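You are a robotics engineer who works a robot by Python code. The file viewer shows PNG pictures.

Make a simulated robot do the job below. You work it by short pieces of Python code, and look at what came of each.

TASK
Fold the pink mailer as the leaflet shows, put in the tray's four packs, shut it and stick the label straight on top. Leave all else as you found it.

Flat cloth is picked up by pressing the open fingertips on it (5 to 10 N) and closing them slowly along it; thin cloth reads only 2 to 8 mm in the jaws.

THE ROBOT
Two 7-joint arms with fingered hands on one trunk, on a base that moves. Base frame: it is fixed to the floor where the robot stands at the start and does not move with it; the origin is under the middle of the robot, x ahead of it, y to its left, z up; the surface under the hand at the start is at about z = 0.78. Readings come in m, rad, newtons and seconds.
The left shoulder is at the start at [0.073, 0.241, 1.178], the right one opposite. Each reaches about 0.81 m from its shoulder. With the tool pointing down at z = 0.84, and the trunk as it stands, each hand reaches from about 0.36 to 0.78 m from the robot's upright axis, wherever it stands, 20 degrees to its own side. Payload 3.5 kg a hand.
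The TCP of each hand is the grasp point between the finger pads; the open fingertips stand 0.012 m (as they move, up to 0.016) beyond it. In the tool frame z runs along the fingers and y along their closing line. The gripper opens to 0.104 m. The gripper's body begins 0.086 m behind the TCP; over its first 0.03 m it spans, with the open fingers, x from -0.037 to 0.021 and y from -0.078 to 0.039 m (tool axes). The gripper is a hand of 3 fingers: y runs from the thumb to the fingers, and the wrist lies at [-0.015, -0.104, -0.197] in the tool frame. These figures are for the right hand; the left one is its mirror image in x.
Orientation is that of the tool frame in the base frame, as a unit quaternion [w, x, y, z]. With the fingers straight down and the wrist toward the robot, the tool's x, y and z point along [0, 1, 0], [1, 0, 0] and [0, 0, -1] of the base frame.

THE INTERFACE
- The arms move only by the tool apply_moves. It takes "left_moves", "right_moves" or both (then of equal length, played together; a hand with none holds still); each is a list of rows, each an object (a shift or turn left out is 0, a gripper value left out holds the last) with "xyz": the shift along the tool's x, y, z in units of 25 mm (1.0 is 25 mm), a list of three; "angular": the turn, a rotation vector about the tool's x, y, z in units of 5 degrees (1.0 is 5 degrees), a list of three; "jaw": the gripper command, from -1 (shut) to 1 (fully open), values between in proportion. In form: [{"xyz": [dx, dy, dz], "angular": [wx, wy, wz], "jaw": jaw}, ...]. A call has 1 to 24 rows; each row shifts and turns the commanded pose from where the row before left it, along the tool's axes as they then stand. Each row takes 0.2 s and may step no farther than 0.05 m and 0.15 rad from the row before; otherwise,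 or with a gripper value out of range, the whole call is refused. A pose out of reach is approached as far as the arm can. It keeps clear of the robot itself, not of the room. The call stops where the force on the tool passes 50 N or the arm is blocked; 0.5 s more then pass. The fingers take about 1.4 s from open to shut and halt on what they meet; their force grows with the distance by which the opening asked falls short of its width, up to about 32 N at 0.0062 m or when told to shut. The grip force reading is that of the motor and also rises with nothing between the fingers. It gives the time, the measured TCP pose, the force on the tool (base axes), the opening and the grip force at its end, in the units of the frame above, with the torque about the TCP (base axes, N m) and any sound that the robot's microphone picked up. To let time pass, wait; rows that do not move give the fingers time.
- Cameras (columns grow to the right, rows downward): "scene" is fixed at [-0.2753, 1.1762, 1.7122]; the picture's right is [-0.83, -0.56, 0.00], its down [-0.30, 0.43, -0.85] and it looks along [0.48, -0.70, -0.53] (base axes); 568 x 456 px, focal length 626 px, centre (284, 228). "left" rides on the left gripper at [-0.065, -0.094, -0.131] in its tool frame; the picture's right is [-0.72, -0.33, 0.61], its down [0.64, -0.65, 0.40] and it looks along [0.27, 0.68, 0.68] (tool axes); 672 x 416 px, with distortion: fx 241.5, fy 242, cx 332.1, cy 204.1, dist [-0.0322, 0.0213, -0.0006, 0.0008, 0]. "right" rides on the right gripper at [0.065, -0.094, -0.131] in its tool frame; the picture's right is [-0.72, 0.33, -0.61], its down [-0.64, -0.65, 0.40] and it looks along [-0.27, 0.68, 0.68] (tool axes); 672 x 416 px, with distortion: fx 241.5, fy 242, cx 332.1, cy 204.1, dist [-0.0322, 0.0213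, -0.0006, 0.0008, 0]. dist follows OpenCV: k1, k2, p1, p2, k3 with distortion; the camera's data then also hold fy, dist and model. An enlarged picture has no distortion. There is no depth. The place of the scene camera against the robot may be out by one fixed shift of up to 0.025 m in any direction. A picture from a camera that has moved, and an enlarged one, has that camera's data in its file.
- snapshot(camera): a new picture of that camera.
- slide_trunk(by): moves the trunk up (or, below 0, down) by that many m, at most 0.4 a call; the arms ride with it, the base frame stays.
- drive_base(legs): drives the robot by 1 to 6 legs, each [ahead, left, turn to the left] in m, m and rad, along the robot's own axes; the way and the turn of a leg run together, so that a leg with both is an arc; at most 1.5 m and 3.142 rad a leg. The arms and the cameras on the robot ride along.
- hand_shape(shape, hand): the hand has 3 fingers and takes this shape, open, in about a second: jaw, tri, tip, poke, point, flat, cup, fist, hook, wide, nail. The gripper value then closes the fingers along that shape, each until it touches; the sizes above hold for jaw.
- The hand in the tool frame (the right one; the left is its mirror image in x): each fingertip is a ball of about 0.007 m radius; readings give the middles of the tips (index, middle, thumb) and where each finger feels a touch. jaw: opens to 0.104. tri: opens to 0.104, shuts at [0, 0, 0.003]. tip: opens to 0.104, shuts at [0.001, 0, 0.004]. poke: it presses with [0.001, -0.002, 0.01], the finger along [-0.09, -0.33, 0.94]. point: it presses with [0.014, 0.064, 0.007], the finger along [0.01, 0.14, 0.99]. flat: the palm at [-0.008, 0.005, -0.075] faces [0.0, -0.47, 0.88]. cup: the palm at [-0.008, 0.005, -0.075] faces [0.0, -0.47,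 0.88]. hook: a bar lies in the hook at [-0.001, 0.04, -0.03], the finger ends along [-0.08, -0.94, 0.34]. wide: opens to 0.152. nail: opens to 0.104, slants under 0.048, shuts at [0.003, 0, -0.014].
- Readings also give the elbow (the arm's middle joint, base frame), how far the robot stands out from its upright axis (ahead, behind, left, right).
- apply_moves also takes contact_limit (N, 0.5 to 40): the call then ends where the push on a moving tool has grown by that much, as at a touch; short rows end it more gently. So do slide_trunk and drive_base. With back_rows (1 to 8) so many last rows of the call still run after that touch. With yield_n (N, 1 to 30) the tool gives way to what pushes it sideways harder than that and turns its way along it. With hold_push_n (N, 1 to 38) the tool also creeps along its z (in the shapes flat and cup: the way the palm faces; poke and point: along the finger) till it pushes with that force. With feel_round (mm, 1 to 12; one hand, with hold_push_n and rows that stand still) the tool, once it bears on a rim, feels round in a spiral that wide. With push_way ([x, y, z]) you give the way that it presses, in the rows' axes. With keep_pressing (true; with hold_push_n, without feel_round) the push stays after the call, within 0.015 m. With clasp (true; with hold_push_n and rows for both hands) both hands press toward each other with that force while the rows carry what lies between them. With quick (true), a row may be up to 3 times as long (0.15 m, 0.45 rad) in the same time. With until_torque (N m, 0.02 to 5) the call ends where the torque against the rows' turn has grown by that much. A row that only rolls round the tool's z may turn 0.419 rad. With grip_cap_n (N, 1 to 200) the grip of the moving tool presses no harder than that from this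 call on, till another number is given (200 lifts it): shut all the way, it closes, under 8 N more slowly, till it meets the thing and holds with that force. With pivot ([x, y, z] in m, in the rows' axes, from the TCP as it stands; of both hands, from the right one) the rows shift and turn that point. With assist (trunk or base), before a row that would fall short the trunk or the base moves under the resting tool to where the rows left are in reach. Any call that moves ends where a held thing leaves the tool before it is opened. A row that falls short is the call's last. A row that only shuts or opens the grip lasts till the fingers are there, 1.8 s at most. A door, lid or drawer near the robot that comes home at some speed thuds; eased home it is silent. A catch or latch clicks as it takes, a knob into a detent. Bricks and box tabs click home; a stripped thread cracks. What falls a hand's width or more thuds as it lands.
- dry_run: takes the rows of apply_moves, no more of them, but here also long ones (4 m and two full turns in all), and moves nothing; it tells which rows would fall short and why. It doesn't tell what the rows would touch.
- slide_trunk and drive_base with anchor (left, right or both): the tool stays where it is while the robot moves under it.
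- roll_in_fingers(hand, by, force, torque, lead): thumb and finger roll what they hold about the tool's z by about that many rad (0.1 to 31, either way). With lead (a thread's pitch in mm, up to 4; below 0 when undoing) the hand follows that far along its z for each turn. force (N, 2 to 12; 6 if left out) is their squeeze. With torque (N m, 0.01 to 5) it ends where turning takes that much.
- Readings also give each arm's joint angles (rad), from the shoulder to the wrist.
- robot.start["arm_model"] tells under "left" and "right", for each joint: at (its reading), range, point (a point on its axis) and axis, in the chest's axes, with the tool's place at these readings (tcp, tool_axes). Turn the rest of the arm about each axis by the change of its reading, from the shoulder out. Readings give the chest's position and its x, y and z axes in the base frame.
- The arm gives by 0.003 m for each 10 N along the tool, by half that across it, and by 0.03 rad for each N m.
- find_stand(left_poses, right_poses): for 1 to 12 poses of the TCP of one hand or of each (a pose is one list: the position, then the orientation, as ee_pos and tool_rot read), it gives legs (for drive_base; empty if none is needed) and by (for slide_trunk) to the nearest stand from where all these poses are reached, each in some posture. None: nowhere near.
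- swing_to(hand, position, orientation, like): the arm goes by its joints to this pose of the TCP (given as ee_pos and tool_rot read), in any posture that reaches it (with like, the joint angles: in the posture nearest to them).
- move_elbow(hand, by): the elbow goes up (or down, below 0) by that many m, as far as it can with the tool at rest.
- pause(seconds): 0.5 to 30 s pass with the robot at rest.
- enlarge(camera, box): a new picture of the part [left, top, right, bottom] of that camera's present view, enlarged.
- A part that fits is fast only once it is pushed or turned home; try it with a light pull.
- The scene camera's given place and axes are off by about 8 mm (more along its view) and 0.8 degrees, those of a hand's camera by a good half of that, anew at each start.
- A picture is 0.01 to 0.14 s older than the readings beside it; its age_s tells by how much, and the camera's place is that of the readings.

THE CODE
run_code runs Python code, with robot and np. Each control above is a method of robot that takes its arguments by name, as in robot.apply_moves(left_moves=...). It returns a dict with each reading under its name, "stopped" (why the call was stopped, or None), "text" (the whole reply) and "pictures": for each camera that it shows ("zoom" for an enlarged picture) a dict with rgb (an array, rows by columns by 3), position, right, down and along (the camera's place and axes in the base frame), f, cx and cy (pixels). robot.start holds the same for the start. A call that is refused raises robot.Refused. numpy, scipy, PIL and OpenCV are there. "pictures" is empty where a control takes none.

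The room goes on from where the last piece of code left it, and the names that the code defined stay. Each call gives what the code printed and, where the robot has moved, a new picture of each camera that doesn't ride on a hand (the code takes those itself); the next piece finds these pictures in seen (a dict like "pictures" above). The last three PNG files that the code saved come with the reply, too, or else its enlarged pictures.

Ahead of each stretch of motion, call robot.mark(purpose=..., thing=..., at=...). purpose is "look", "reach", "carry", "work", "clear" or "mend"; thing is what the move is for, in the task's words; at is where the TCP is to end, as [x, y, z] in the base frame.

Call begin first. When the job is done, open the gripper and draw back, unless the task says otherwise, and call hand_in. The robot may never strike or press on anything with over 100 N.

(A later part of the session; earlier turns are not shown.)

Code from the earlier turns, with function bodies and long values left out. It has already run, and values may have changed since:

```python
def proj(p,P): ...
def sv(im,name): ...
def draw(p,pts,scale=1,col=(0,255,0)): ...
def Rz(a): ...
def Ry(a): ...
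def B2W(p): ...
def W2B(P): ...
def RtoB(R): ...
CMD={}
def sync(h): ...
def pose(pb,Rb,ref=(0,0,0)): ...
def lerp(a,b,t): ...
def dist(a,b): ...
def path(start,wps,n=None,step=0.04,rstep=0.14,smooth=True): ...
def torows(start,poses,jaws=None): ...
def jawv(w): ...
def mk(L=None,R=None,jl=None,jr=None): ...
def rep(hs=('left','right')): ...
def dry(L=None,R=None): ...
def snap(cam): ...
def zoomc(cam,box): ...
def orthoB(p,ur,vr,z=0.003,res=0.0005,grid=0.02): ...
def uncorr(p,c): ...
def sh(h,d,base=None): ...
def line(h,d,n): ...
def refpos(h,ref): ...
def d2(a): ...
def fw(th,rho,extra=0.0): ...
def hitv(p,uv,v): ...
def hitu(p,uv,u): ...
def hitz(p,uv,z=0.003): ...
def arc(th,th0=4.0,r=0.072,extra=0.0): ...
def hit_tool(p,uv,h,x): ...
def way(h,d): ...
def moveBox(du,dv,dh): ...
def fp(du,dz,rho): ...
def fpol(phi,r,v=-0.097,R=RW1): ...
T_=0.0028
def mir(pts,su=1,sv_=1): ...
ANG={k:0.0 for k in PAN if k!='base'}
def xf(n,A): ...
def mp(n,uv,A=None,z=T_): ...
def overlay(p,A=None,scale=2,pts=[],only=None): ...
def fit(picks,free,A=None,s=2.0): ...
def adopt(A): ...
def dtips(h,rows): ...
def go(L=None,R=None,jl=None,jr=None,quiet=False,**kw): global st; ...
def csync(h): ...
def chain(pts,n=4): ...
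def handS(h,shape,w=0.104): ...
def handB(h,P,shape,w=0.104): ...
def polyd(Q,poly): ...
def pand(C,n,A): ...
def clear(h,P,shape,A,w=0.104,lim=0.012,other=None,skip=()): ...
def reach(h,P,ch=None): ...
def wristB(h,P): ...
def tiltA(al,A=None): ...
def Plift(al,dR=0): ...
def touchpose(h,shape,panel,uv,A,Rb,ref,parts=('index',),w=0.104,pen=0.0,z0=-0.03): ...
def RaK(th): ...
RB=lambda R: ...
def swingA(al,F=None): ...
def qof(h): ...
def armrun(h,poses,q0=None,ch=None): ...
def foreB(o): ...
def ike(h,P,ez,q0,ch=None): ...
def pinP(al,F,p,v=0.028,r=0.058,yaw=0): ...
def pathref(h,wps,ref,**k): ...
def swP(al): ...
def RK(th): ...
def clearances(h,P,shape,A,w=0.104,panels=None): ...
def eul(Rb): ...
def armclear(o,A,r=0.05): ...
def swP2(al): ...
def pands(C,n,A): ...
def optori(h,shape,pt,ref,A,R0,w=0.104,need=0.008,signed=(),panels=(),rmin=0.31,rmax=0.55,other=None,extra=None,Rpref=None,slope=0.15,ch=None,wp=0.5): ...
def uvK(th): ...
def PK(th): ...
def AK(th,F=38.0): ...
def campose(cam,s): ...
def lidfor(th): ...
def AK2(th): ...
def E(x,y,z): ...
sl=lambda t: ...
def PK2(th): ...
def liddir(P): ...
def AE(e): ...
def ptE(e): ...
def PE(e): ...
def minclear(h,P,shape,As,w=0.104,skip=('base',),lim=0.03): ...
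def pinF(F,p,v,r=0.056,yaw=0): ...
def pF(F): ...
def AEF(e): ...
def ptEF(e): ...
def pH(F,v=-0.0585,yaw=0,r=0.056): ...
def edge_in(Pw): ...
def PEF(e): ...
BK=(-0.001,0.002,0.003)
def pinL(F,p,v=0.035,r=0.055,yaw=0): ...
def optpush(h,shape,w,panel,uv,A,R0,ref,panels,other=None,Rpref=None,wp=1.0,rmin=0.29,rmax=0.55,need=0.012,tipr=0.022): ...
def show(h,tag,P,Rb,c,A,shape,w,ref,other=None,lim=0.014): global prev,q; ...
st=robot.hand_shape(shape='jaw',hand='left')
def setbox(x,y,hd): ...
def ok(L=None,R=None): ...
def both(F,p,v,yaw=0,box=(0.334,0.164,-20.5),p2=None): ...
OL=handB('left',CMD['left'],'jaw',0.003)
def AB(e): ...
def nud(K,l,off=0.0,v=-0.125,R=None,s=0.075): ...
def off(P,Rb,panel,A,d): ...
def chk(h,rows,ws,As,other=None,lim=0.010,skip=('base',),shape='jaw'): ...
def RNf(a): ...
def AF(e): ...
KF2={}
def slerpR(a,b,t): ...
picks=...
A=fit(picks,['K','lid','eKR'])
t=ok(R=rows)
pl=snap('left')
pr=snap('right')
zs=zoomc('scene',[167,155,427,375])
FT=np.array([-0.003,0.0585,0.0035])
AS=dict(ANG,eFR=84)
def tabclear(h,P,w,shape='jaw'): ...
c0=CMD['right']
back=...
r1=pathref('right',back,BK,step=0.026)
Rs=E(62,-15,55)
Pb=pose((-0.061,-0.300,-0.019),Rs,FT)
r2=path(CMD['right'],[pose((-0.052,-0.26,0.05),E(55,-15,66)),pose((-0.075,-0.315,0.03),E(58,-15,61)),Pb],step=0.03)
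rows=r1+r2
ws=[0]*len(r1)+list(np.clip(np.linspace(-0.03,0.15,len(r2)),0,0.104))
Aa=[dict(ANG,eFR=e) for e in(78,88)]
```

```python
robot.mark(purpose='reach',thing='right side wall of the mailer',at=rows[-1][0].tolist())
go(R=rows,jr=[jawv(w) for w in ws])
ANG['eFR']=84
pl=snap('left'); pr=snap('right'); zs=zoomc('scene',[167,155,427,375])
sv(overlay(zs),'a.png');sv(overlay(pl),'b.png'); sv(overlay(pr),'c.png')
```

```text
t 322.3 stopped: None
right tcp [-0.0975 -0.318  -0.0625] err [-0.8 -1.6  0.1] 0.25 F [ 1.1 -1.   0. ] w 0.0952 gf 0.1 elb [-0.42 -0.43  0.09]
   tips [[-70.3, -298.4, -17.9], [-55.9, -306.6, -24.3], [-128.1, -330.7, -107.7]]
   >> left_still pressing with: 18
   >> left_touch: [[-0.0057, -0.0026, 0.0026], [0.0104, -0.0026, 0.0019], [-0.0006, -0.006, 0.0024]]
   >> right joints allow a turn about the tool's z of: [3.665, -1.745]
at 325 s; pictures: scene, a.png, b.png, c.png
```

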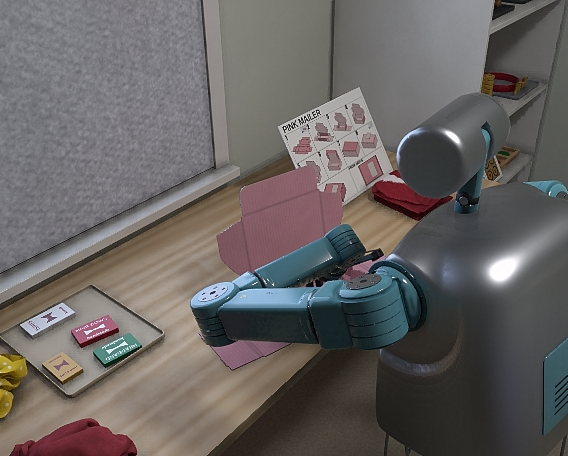

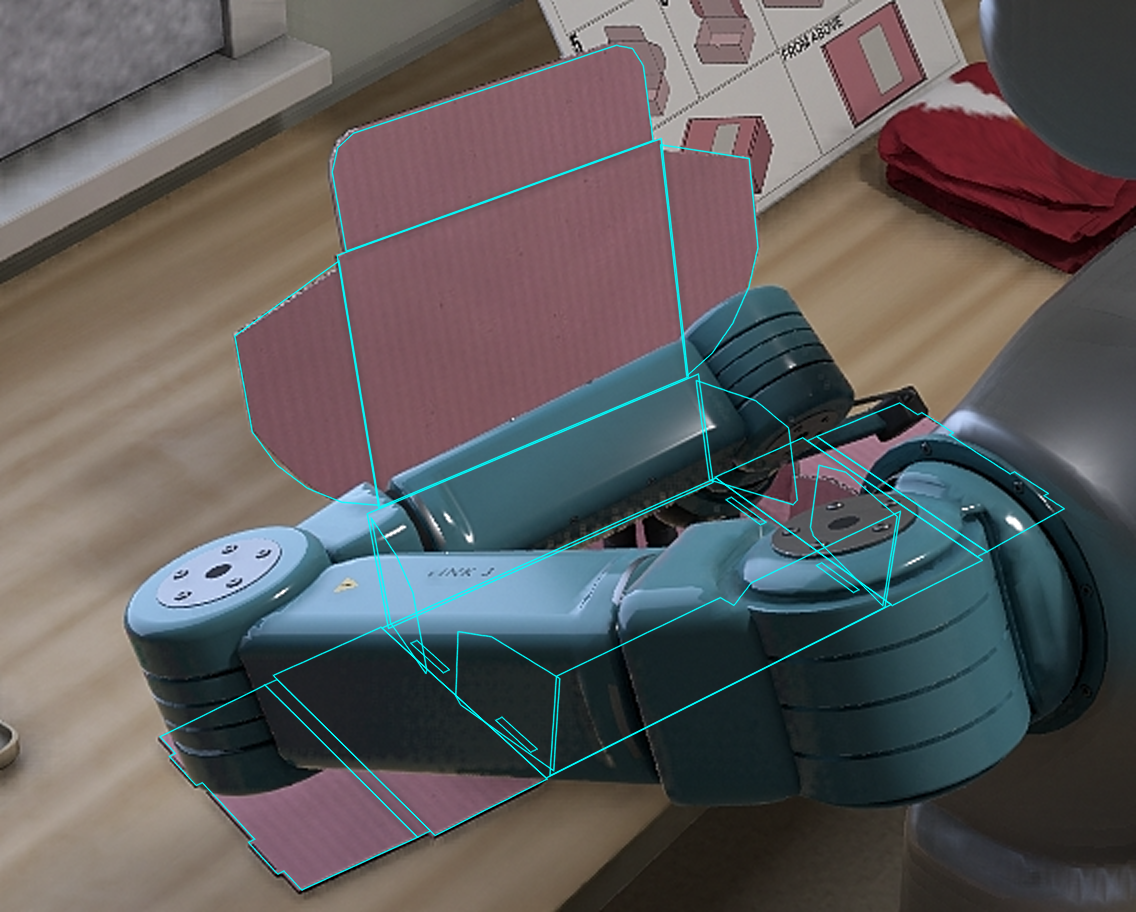

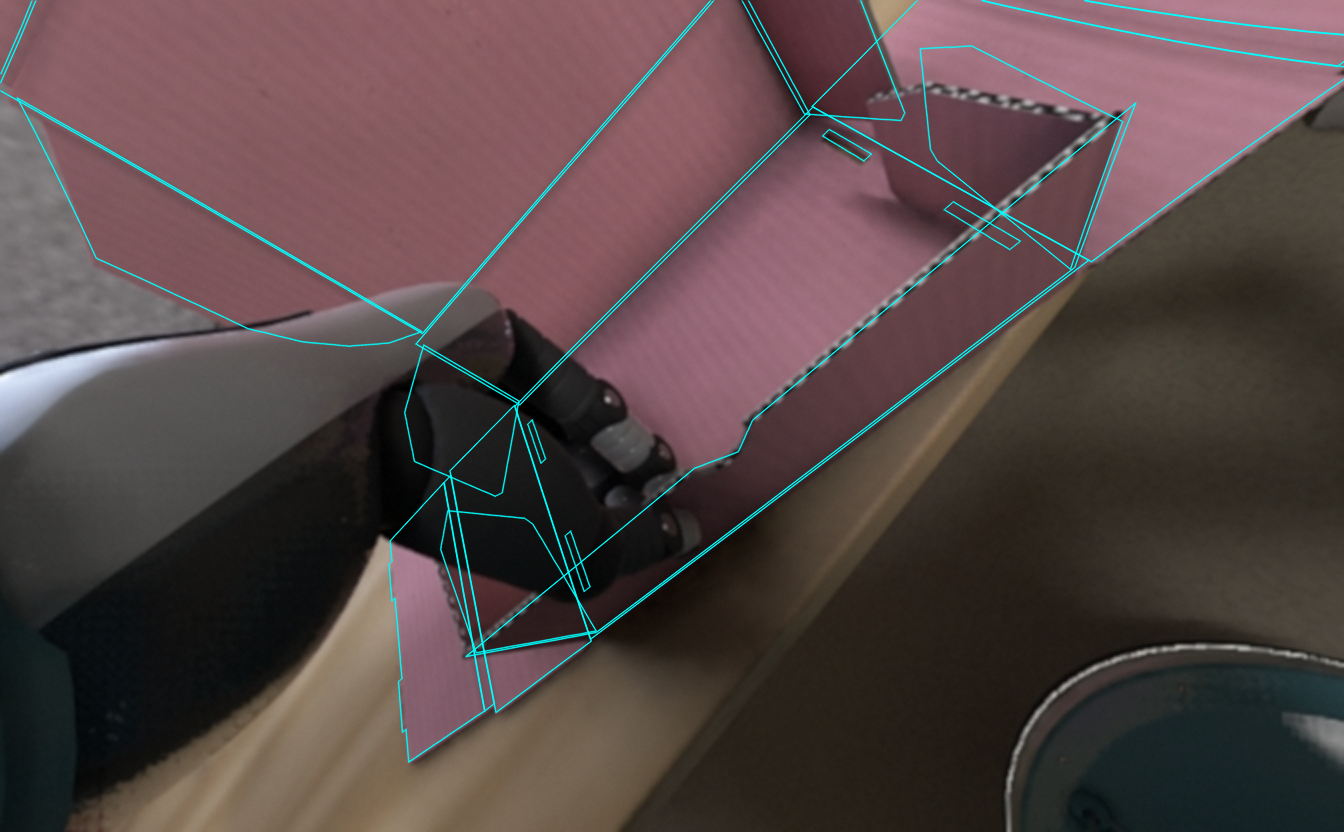

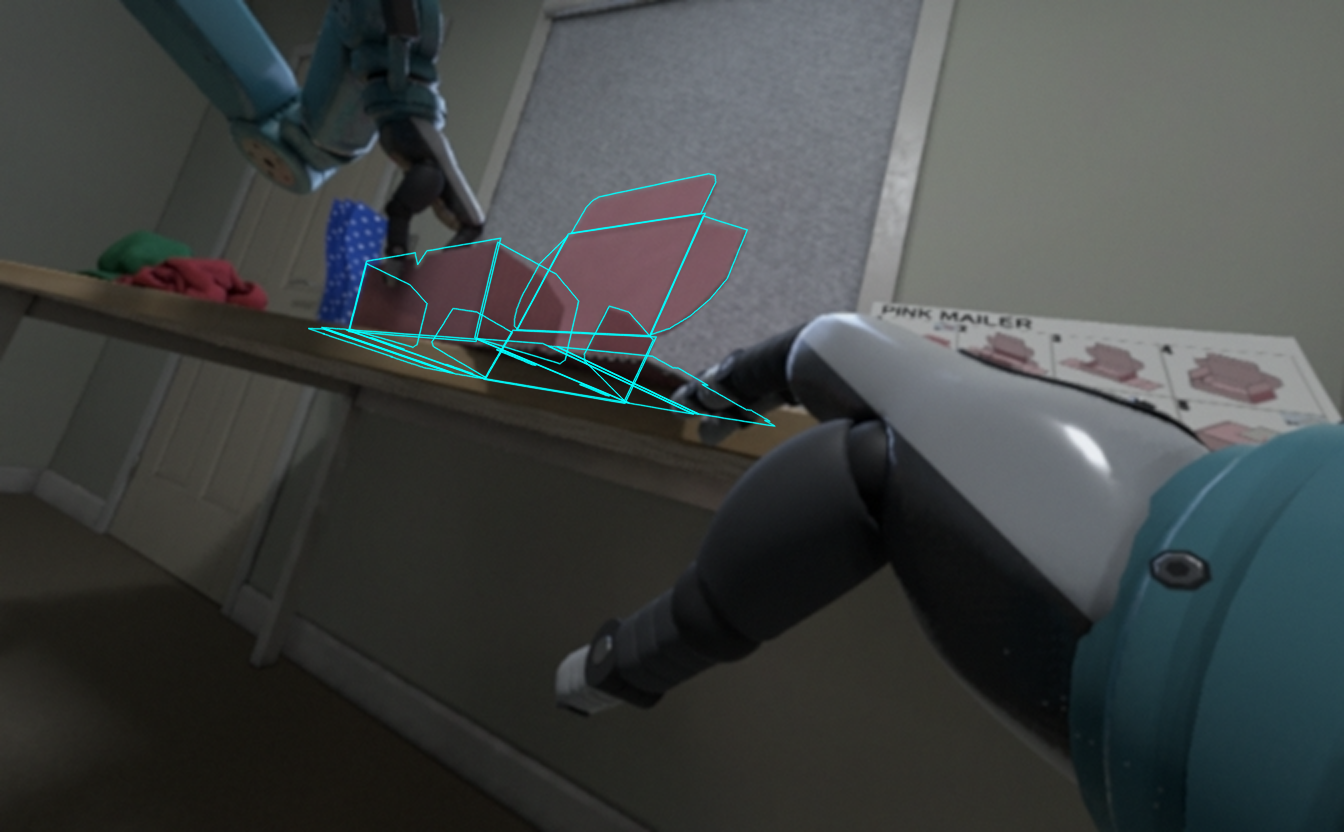

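```python
A=fit([(pl,'eFR',(-0.082,-0.1925),(892,192)),(pl,'eFR',(-0.1337,-0.1945),(868,102)),(pl,'F',(-0.1522,-0.1205),(1119,113))],['eFR','F']); ANG['eFR']=A['eFR']
def FTw(h,w): 
    k=w/0.104; return np.array([-0.003*(1 if h=='right' else -1),0.007+(0.0585-0.007)*k,0.0037])
def put(h,panel,uv,A,Rb,w,tipr=0.028,gap=0.0):
    S,N=handS(h,'jaw',w); ref=FTw(h,w); tp=(np.linalg.norm(S[:,:3]-ref,axis=1)<tipr)&(N!='thumb')
    Rn,_=xf(panel,A); nrm=Rn[:,2]; X=(S[tp,:3]-ref)@Rb.T; o=(X@nrm+S[tp,3]).max()
    return pose(mp(panel,uv,A,z=0)-nrm*(o+gap),Rb,ref)
def SA(o,b,i,side='R'): return dict(ANG,**{'o'+side:o,'b'+side:b,'i'+side:i,'eK'+side:max(ANG['eK'+side],min(o,89))})
SK=[((0,0,0),-0.060,-0.260,E(62,-15,55)),((8,5,4),-0.060,-0.258,E(62,-14,57)),((25,9,8),-0.054,-0.256,E(60,-12,62)),((48,10,9),-0.046,-0.256,E(57,-8,70)),((70,11,10),-0.038,-0.256,E(53,-4,78)),((90,13,12),-0.030,-0.256,E(48,0,85))]
KS=[]; q=qof('right'); prev=None
for a,u,v,Rb in SK:
    A=SA(*a); P=put('right','iR',(u,v),A,Rb,0.104); KS.append(P); show('right',a,P,Rb,0,A,'jaw',0.104,FT,other=OL); print('    table',tabclear('right',P,0.104))
rows=pathref('right',KS,FT,step=0.017); print(len(rows),[tabclear('right',P,0.104) for P in rows])
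```

```text
{'eFR': np.float64(99.6), 'F': np.float64(86.6)} res mm [ 2.4  3.1  0.6  0.3  1.7 -3.9]
(0, 0, 0) [ 62. -15.  55.] 0 [-0.06  -0.26  -0.025] [-0.192 -0.478 -0.068] 0.48 m 0.44 j4 [(-124, 'thumb', 'table'), (-120, 'wrist', 'table'), (-82, 'cam', 'table'), (-73, 'palm2', 'table')] (0.153, 'table')
    table (5, 'middle')
(8, 5, 4) [ 62. -14.  57.] 0 [-0.06  -0.261  0.008] [-0.185 -0.483 -0.036] 0.459 m 0.43 j4 [(-93, 'thumb', 'table'), (-88, 'wrist', 'table'), (-52, 'cam', 'table'), (-41, 'palm2', 'table')] (0.147, 'table')
    table (6, 'middle')
(25, 9, 8) [ 60. -12.  62.] 0 [-0.054 -0.244  0.06 ] [-0.16  -0.477  0.022] 0.421 m 0.45 j4 [(-41, 'thumb', 'table'), (-30, 'wrist', 'table'), (-1, 'cam', 'table'), (0, 'index', 'iR')] (0.123, 'table')
    table (51, 'middle')
(48, 10, 9) [57. -8. 70.] 0 [-0.046 -0.207  0.105] [-0.118 -0.454  0.078] 0.393 m 0.51 j4 [(0, 'index', 'iR'), (3, 'thumb', 'table'), (5, 'middle', 'iR')] (0.097, 'table')
    table (40, 'thumb')
(70, 11, 10) [53. -4. 78.] 0 [-0.038 -0.159  0.129] [-0.074 -0.415  0.119] 0.38 m 0.59 j3 [(0, 'index', 'iR'), (2, 'middle', 'iR')] (0.089, 'table')
    table (32, 'thumb')
(90, 13, 12) [48.  0. 85.] 0 [-0.03  -0.109  0.132] [-0.032 -0.367  0.145] 0.384 m 0.61 j3 [(0, 'middle', 'iR'), (1, 'index', 'iR')] (0.096, 'table')
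    table (38, 'thumb')
18 [(12, 'middle'), (7, 'middle'), (5, 'middle'), (5, 'middle'), (10, 'middle'), (22, 'middle'), (37, 'middle'), (52, 'middle'), (58, 'thumb'), (51, 'thumb'), (43, 'thumb'), (37, 'thumb'), (32, 'thumb'), (30, 'thumb'), (32, 'thumb'), (32, 'thumb'), (35, 'thumb'), (38, 'thumb')]
at 325 s; pictures: none, as the robot has not moved
```

```python
KS[0]=sh('right',(-0.002,0,0.002),KS[0]); KS[1]=sh('right',(-0.002,0,0),KS[1])
rows=pathref('right',KS[:5],FT,step=0.018)
robot.mark(purpose='work',thing='right side wall of the mailer',at=KS[-1][0].tolist())
go(R=rows)
ANG.update(oR=70,bR=11,iR=10)
pl=snap('left'); pr=snap('right'); zs=zoomc('scene',[167,155,427,375])
sv(overlay(zs),'a.png');sv(overlay(pl),'b.png'); sv(overlay(pr),'c.png'); print(st['left_ft_force'])
```

```text
t 328.3 stopped: None
right tcp [-0.0536 -0.1959  0.0841] err [-0.2 -1.  -0.9] 0.16 F [ 0.1 -1.2 -0.8] w 0.0941 gf 0.1 elb [-0.35 -0.48  0.11]
   tips [[-47.6, -160.4, 125.3], [-30.0, -160.8, 126.8], [-65.6, -228.6, 36.4]]
   >> left_still pressing with: 18
   >> left_touch: [[-0.0058, -0.0026, 0.0029], [0.0094, -0.0035, 0.0013], [0.0004, -0.0065, 0.0015]]
   >> right_touch: [[0.01, 0.0607, 0.01], -, -]
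   >> right joints allow a turn about the tool's z of: [1.047, -2.443]
[-0.2, 2.2, 18.6]
at 331 s; pictures: scene, a.png, b.png, c.png
```

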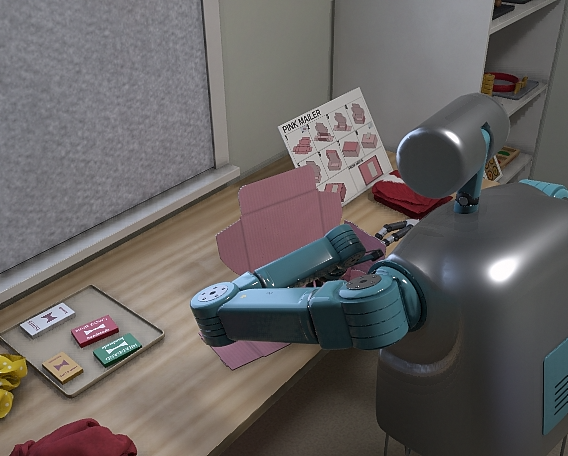

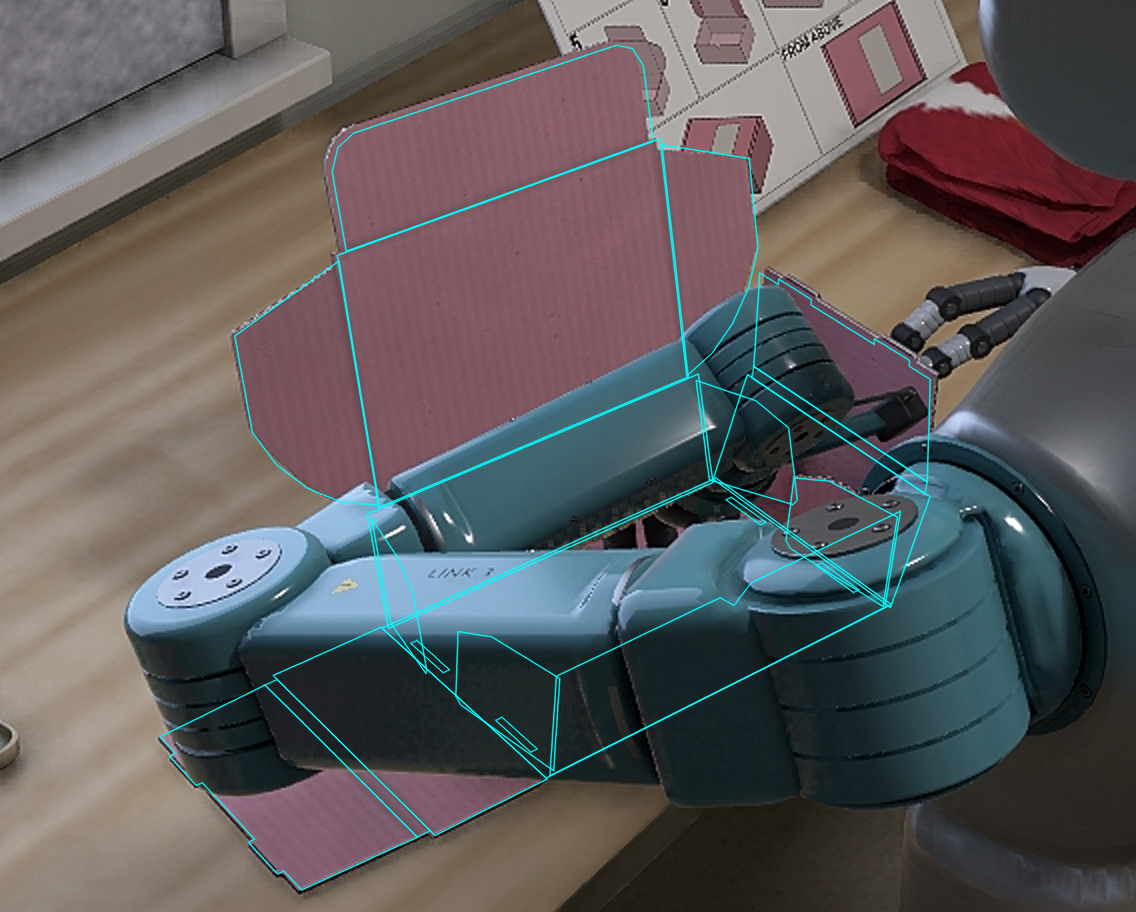

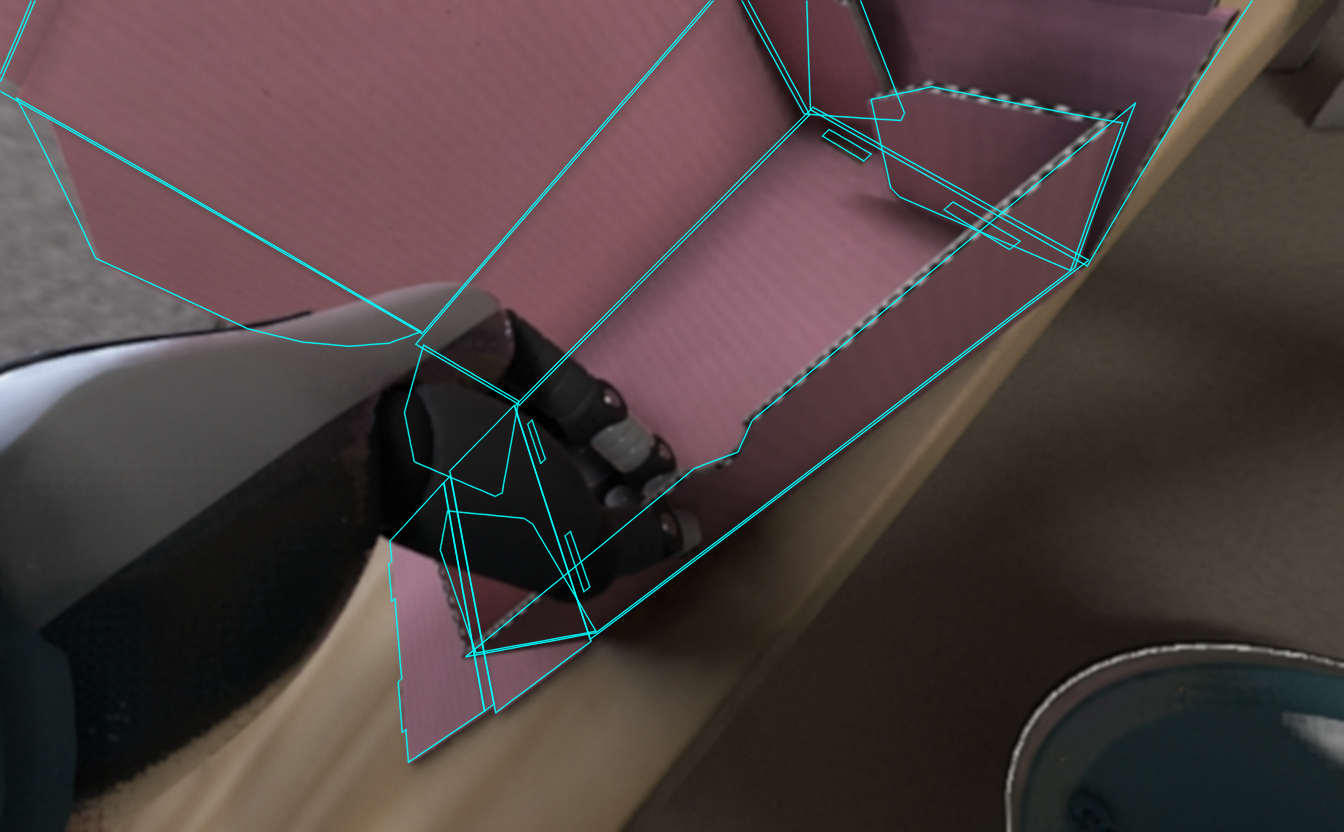

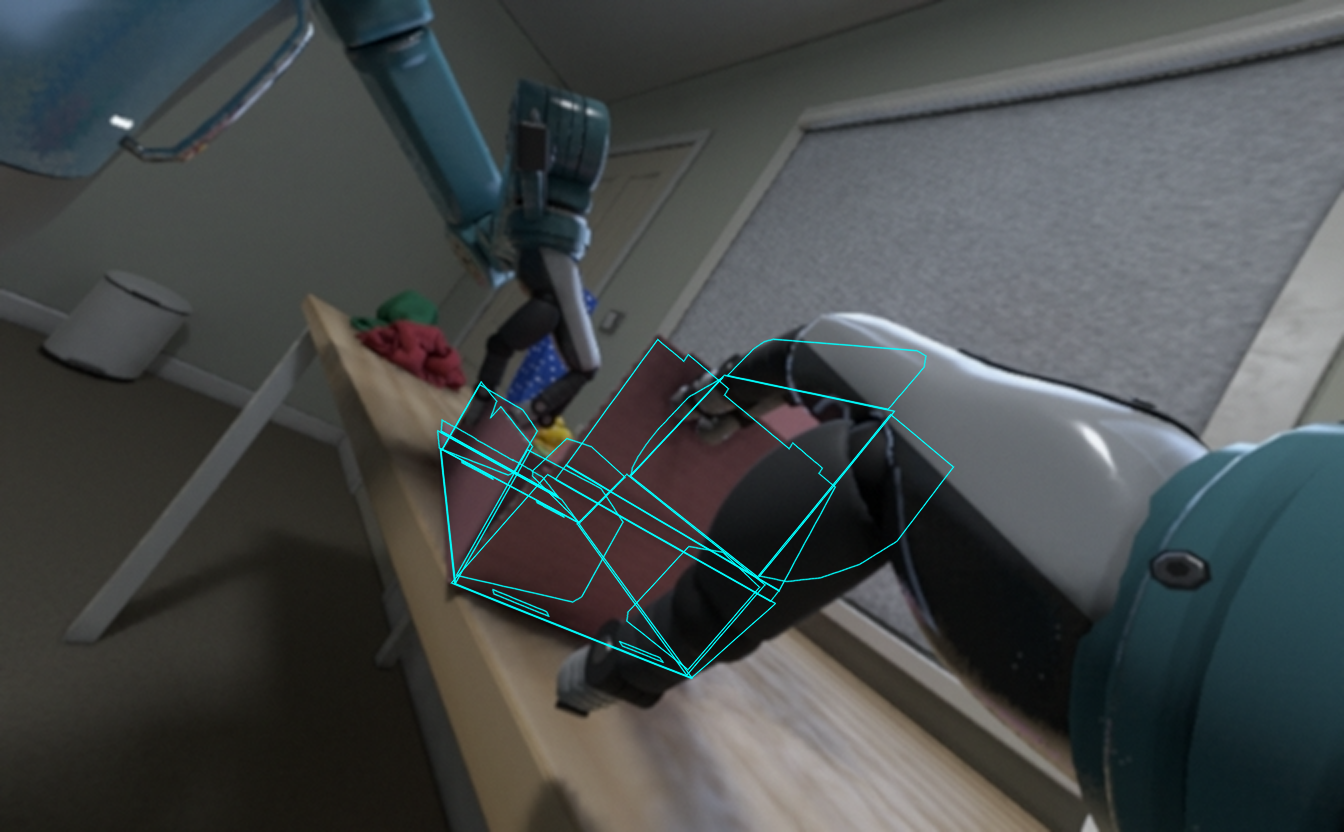

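```python
ANG['K']=76; ANG['F']=86
def vkey(h,A,s,zt,gap=0.002,u=0.0,pitch=0):
    sg=-1 if h=='right' else 1; side='R' if h=='right' else 'L'
    Rn,_=xf('i'+side,A); Cf=mp('i'+side,(u,sg*(0.205+s)),A,z=0)-Rn[:,2]*0.007
    Ro,_=xf('o'+side,A); Ct=mp('o'+side,(u,sg*(0.1245+zt)),A,z=0)-Ro[:,2]*(0.0078+gap)
    d=Cf-Ct; al=np.degrees(np.arctan2(d[2],-sg*d[1])); w=np.linalg.norm(d)-0.015
    Rb=Ry(pitch)@E(-sg*al,0,-sg*90)
    return pose(Cf,Rb,FTw(h,w)),w,al
VK=[]; q=qof('right'); prev=None
A=SA(90,13,12); VK.append((put('right','iR',(-0.030,-0.256),A,E(48,0,85),0.104),0.104,A))
A=SA(91,28,27); VK.append((put('right','iR',(-0.022,-0.256),A,E(40,0,90),0.095),0.095,A))
for a,s,zt,gap,u in[((91,45,44),0.051,0.038,0.006,-0.014),((91,58,61),0.050,0.034,0.001,-0.008),((91,70,79),0.050,0.030,0.0,-0.003),((91,76,90),0.051,0.028,0.0,0),((91,82,97),0.052,0.028,0.0,0)]:
    A=SA(*a); P,w,al=vkey('right',A,s,zt,gap,u); VK.append((P,w,A))
for P,w,A in VK:
    print(round(w,4),end=' '); show('right',(A['oR'],A['bR'],A['iR']),P,RB(P[1]),0,A,'jaw',w,FTw('right',w),other=OL,lim=0.02)
```

```text
0.104 (90, 13, 12) [48.  0. 85.] 0 [-0.03  -0.109  0.132] [-0.032 -0.367  0.145] 0.382 m 0.60 j3 [(0, 'middle', 'iR'), (1, 'index', 'iR')] (0.096, 'table')
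0.095 (91, 28, 27) [40.  0. 90.] 0 [-0.022 -0.082  0.117] [-0.01  -0.332  0.169] 0.383 m 0.61 j3 [(0, 'middle', 'iR'), (1, 'index', 'iR')] (0.114, 'table')
0.0721 (91, 45, 44) [34.  0. 90.] 0 [-0.014 -0.066  0.088] [-0.002 -0.3    0.174] 0.384 m 0.61 j3 [(0, 'index', 'iR'), (0, 'middle', 'iR'), (6, 'thumb', 'oR')] (0.114, 'table')
0.0548 (91, 58, 61) [21.  0. 90.] 0 [-0.008 -0.069  0.06 ] [ 0.004 -0.269  0.199] 0.379 m 0.59 j3 [(0, 'index', 'iR'), (0, 'middle', 'iR'), (1, 'thumb', 'oR'), (14, 'thumb', 'bR')] (0.099, 'dR')
0.0351 (91, 70, 79) [ 7.  0. 90.] 0 [-0.003 -0.083  0.037] [ 0.009 -0.234  0.222] 0.379 m 0.59 j3 [(0, 'index', 'iR'), (0, 'middle', 'iR'), (0, 'thumb', 'oR'), (10, 'thumb', 'bR')] (0.079, 'dR')
0.0225 (91, 76, 90) [-3.  0. 90.] 0 [-0.    -0.096  0.028] [ 0.012 -0.209  0.234] 0.382 m 0.58 j5 [(0, 'index', 'iR'), (0, 'middle', 'iR'), (0, 'thumb', 'oR'), (3, 'index', 'eFR')] (0.071, 'dR')
0.0122 (91, 82, 97) [-14.   0.  90.] 0 [ 0.    -0.107  0.023] [ 0.012 -0.171  0.246] 0.387 m 0.43 j5 [(-7, 'index', 'eFR'), (-1, 'thumb', 'oR'), (0, 'index', 'iR'), (0, 'middle', 'iR')] (0.07, 'dR')
at 331 s; pictures: none, as the robot has not moved
```

```python
def keyrows(h,keys,w0,ns):
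    rows=[];ws=[];a=(CMD[h],w0)
    for (P,w),n in zip(keys,ns):
        for i in range(n):
            t=(i+1)/n; rows.append(lerp(a[0],P,t)); ws.append(a[1]+(w-a[1])*t)
        a=(P,w)
    return rows,ws
rows,ws=keyrows('right',[(P,w) for P,w,A in VK[:4]],0.104,[3,3,4,4])
robot.mark(purpose='work',thing='right inner wall of the mailer',at=VK[-1][0][0].tolist())
go(R=rows,jr=[jawv(w) for w in ws],grip_cap_n=20)
ANG.update(oR=91,bR=58,iR=61,eKR=89,eFR=95)
pl=snap('left'); pr=snap('right'); zs=zoomc('scene',[167,155,427,375])
sv(overlay(zs),'a.png');sv(overlay(pl),'b.png'); sv(overlay(pr),'c.png'); print(st['left_ft_force'])
```

```text
t 334.5 stopped: None
right tcp [-0.0122 -0.1026  0.058 ] err [-1.2 -0.5  6.3] 1.2 F [-3.4 -0.4 12.3] w 0.0556 gf 0.1 elb [-0.2  -0.45  0.13]
   tips [[-17.5, -67.9, 68.2], [-1.4, -66.9, 70.1], [-13.4, -131.0, 43.9]]
   >> left_still pressing with: 18
   >> left_touch: [[-0.0062, -0.0031, 0.0026], [0.0097, -0.0029, 0.0022], [0.0001, -0.0061, 0.0001]]
   >> right_touch: [[0.0068, 0.0328, 0.0072], [-0.0113, 0.0369, 0.0112], -]
   >> right joints allow a turn about the tool's z of: [2.094, -2.793]
[-1.2, 1.9, 17.9]
at 335 s; pictures: scene, a.png, b.png, c.png
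```

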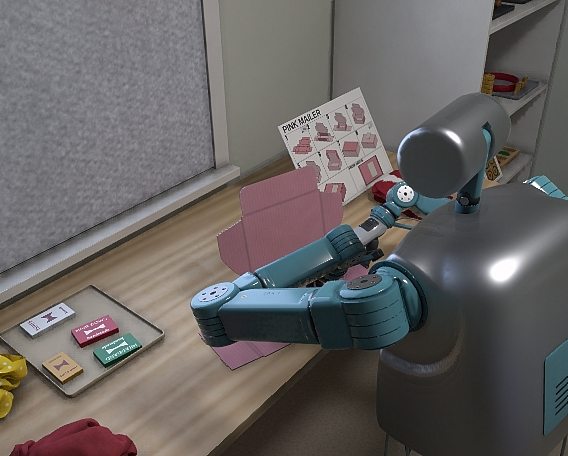

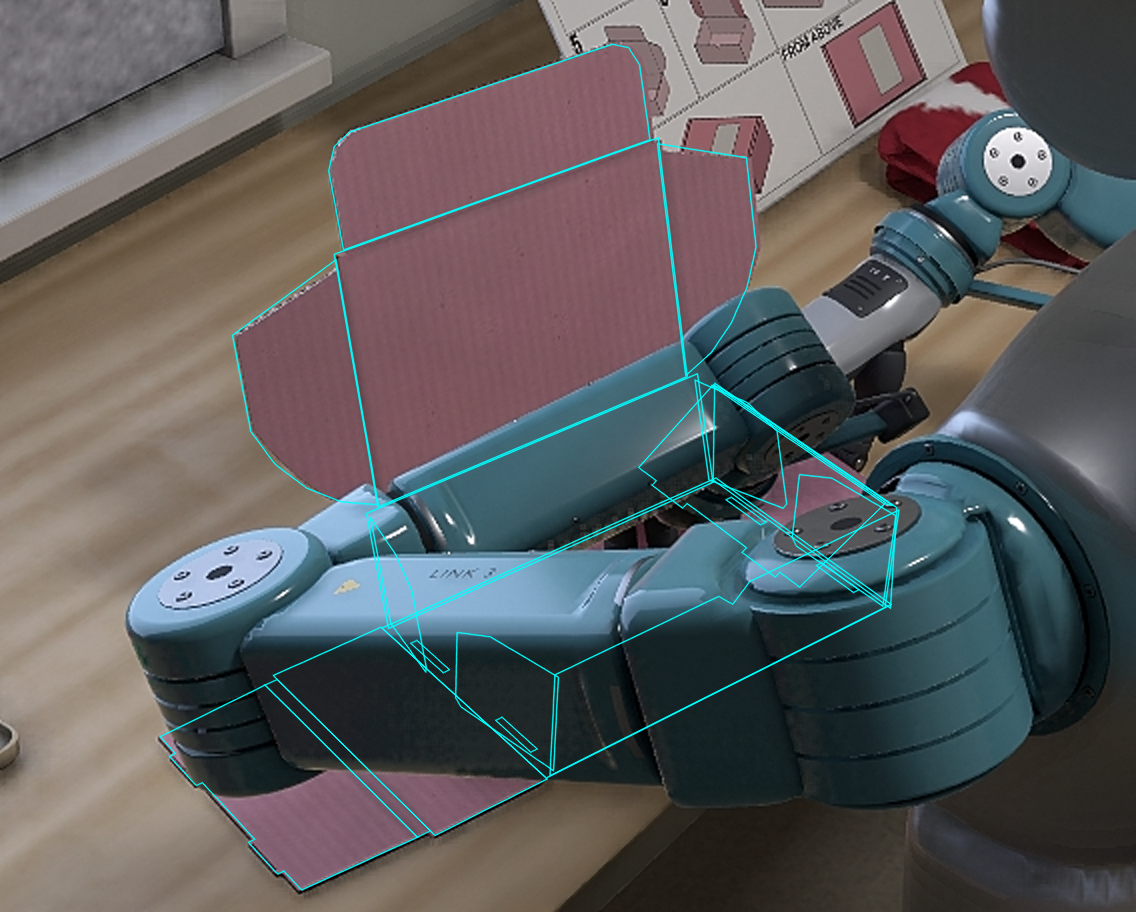

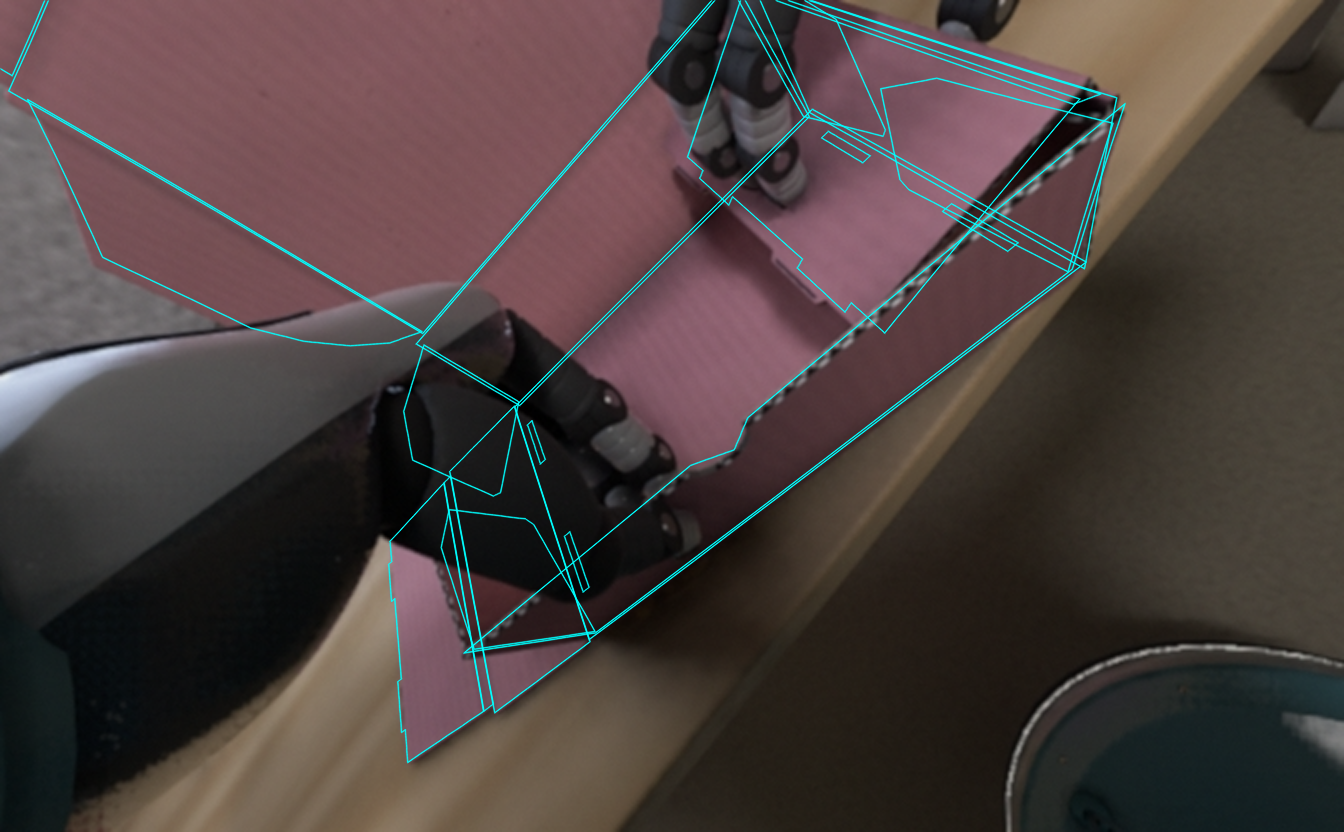

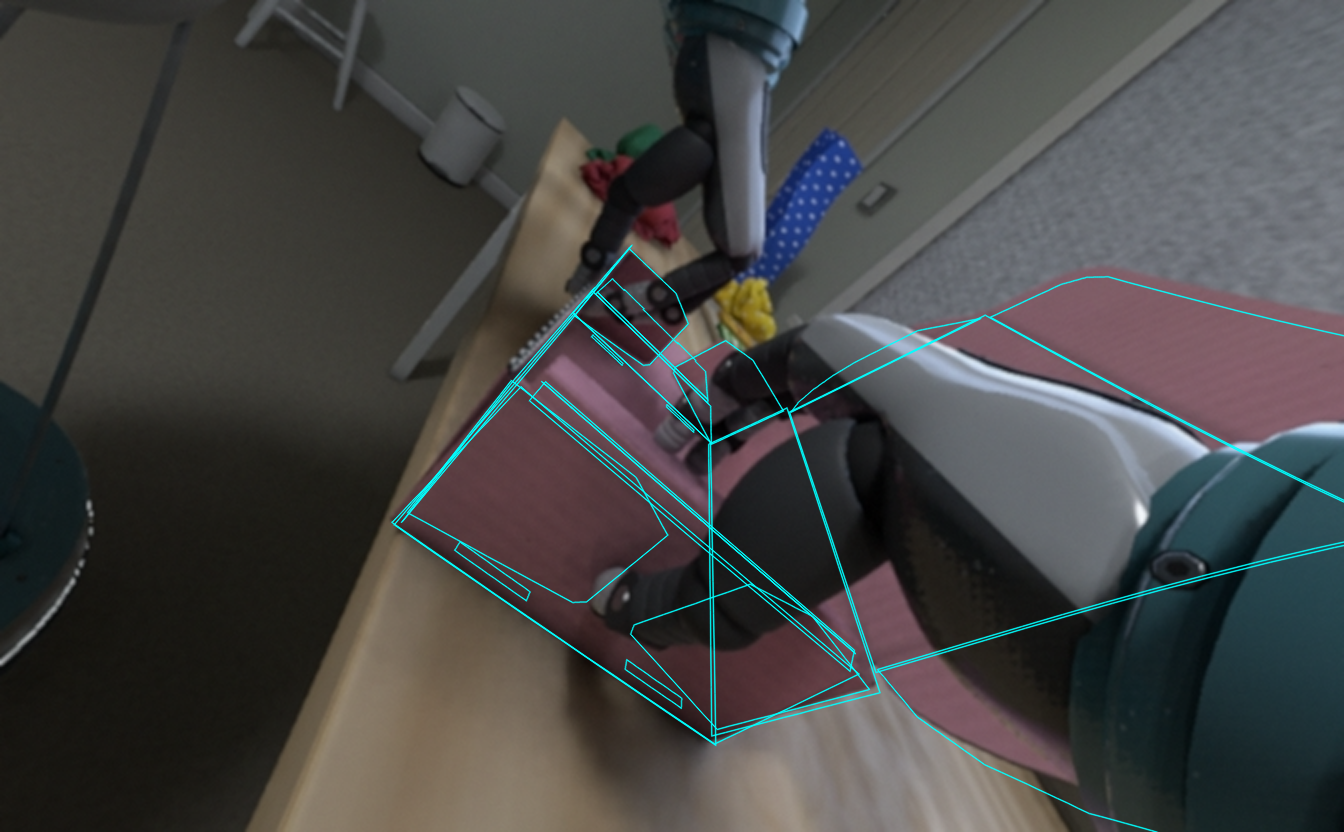

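```python
z1=zoomc('left',[440,0,600,140]); z2=zoomc('right',[190,140,370,290])
sv(draw(z1,[],1),'a.png'); sv(overlay(z1,only=['F','eFR','oR','bR','iR'],scale=2),'b.png'); sv(draw(z2,[],2),'c.png')
print(z1['rgb'].shape, st['right_moment'])
```

```text
(416, 672, 3) [0.42, -0.15, 0.13]
at 335 s; pictures: a.png, b.png, c.png
```

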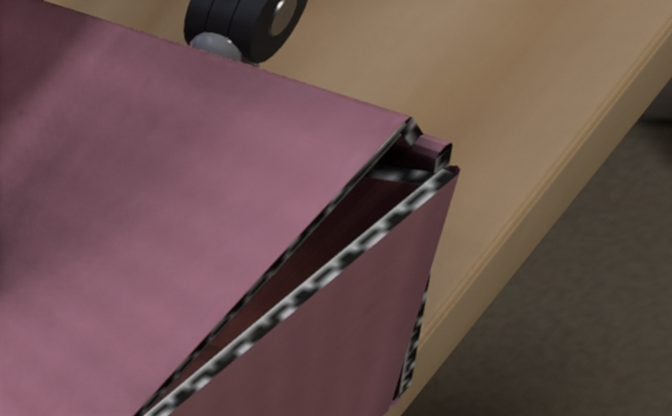

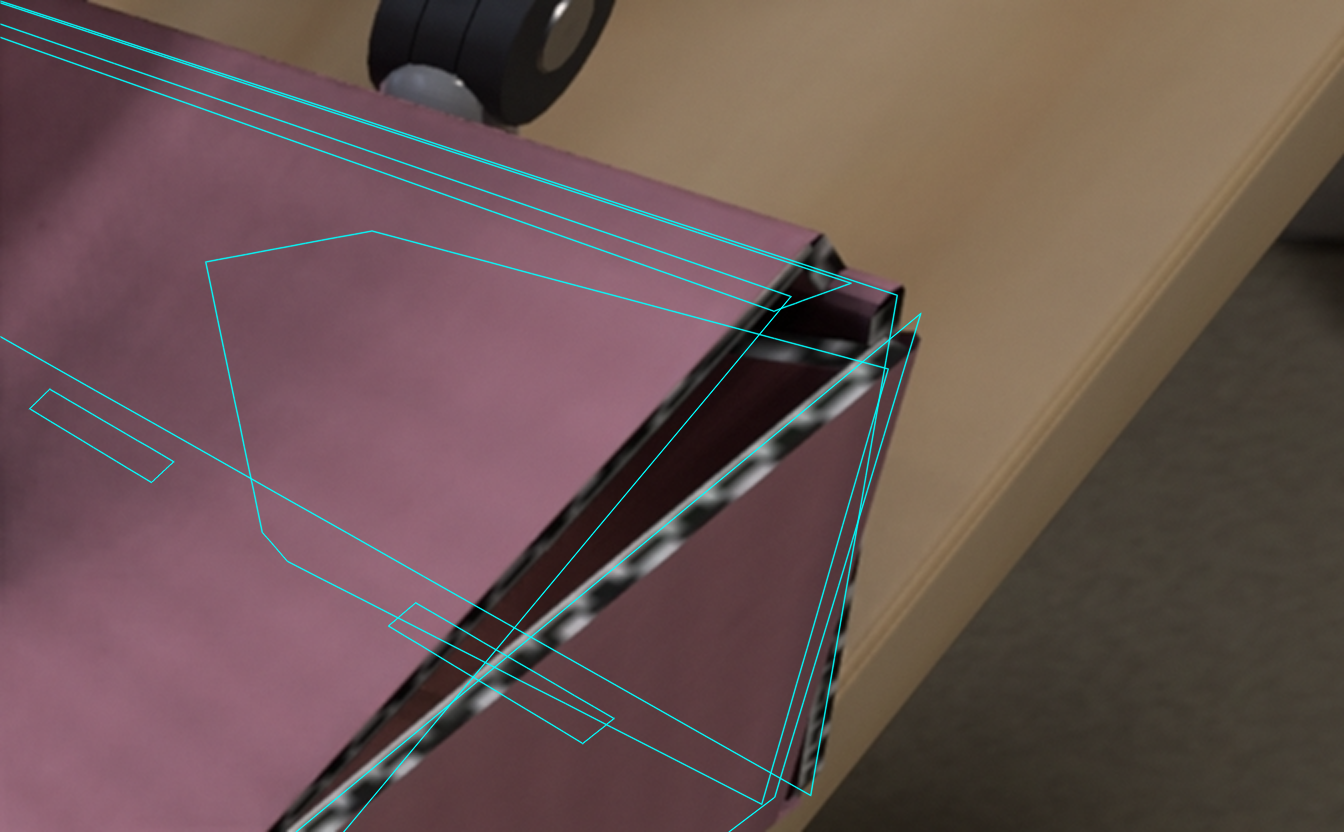

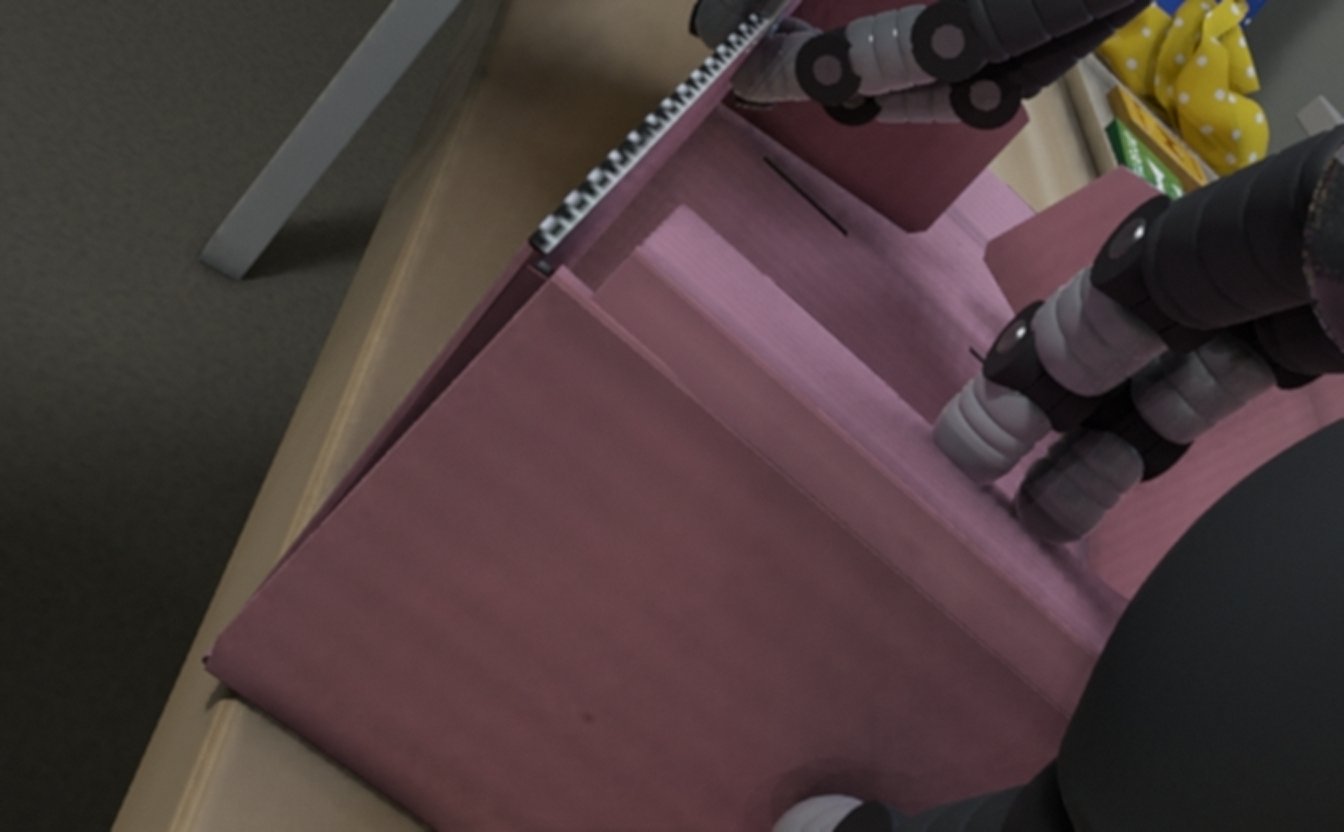

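```python
picks=[(z1,'oR',(-0.0805,-0.197,0),(904,288)),(z1,'iR',(-0.0762,-0.205,0),(817,236)),(z2,'oR',(-0.0805,-0.197,0),(553,277)),(z2,'iR',(-0.0762,-0.205,0),(642,246)),
 (pl,'iR',(-0.027,-0.2775,0),(773,264)),(pl,'iR',(-0.056,-0.2775,0),(817,304)),(z2,'oR',(-0.0805,-0.1245,0),(207,664)),(z1,'F',(-0.1522,-0.121,0),(918,338)),(z2,'F',(-0.1522,-0.121,0),(531,238))]
A=fit(picks,['oR','bR','iR','F','dv','du'])
print('hinge',mp('iR',(0,-0.205),A,z=T_/2),'phi',A['oR']+A['bR']+A['iR'])
for e in(95,100,105,110,115):
    B=dict(A,eFR=e); pk=mp('eFR',(-0.1462,-0.17),B); Rn,t=xf('iR',B); L=(pk-t)@Rn
    print(e,np.round(pk,4),'gap to inner face mm',round((L[2]-T_)*1000,1),'s',round(-L[1]-0.205,4), np.round(proj(z1,B2W(mp('eFR',(-0.1485,-0.137),B,z=T_/2)))*2))
for e in(86,89,92,95,100):
    B=dict(A,eKR=e); pk=mp('eKR',(0.1462,-0.17),B); Rn,t=xf('iR',B); L=(pk-t)@Rn
    print('K',e,np.round(pk,4),'gap mm',round((L[2]-T_)*1000,1),'s',round(-L[1]-0.205,4))
sv(overlay(z1,A,only=['F','eFR','oR','bR','iR']),'b.png'); sv(overlay(z2,A,only=['F','oR','bR','iR']),'c.png')
z3=zoomc('left',[320,0,480,170]); sv(draw(z3,[],2),'a.png')
```

```text
{'oR': np.float64(91.1), 'bR': np.float64(21.7), 'iR': np.float64(88.3), 'F': np.float64(87.1), 'dv': np.float64(2.8), 'du': np.float64(-1.4)} res mm [ 1.1  1.5 -0.6  0.8  0.5  1.   1.6 -0.4 -0.2 -3.   1.4 -0.6 -1.4  0.1  0.3  2.   0.8  0.8]
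hinge [-0.0014 -0.1173  0.0813] phi 201.0966938546269
95 [-0.0346 -0.1115  0.0705] gap to inner face mm 6.5 s 0.0092 [675. 330.]
100 [-0.0353 -0.1072  0.0705] gap to inner face mm 5.0 s 0.0133 [661. 345.]
105 [-0.0364 -0.1029  0.0704] gap to inner face mm 3.5 s 0.0172 [649. 360.]
110 [-0.0378 -0.0988  0.0704] gap to inner face mm 2.1 s 0.0211 [638. 375.]
115 [-0.0396 -0.0948  0.0703] gap to inner face mm 0.8 s 0.0249 [629. 391.]
K 86 [ 0.0458 -0.1193  0.0782] gap mm 2.2 s -0.0008
K 89 [ 0.0457 -0.1167  0.0782] gap mm 1.2 s 0.0016
K 92 [ 0.0458 -0.1141  0.0782] gap mm 0.3 s 0.0041
K 95 [ 0.0461 -0.1115  0.0781] gap mm -0.6 s 0.0065
K 100 [ 0.0467 -0.1072  0.078 ] gap mm -2.0 s 0.0106
at 335 s; pictures: b.png, c.png, a.png
```

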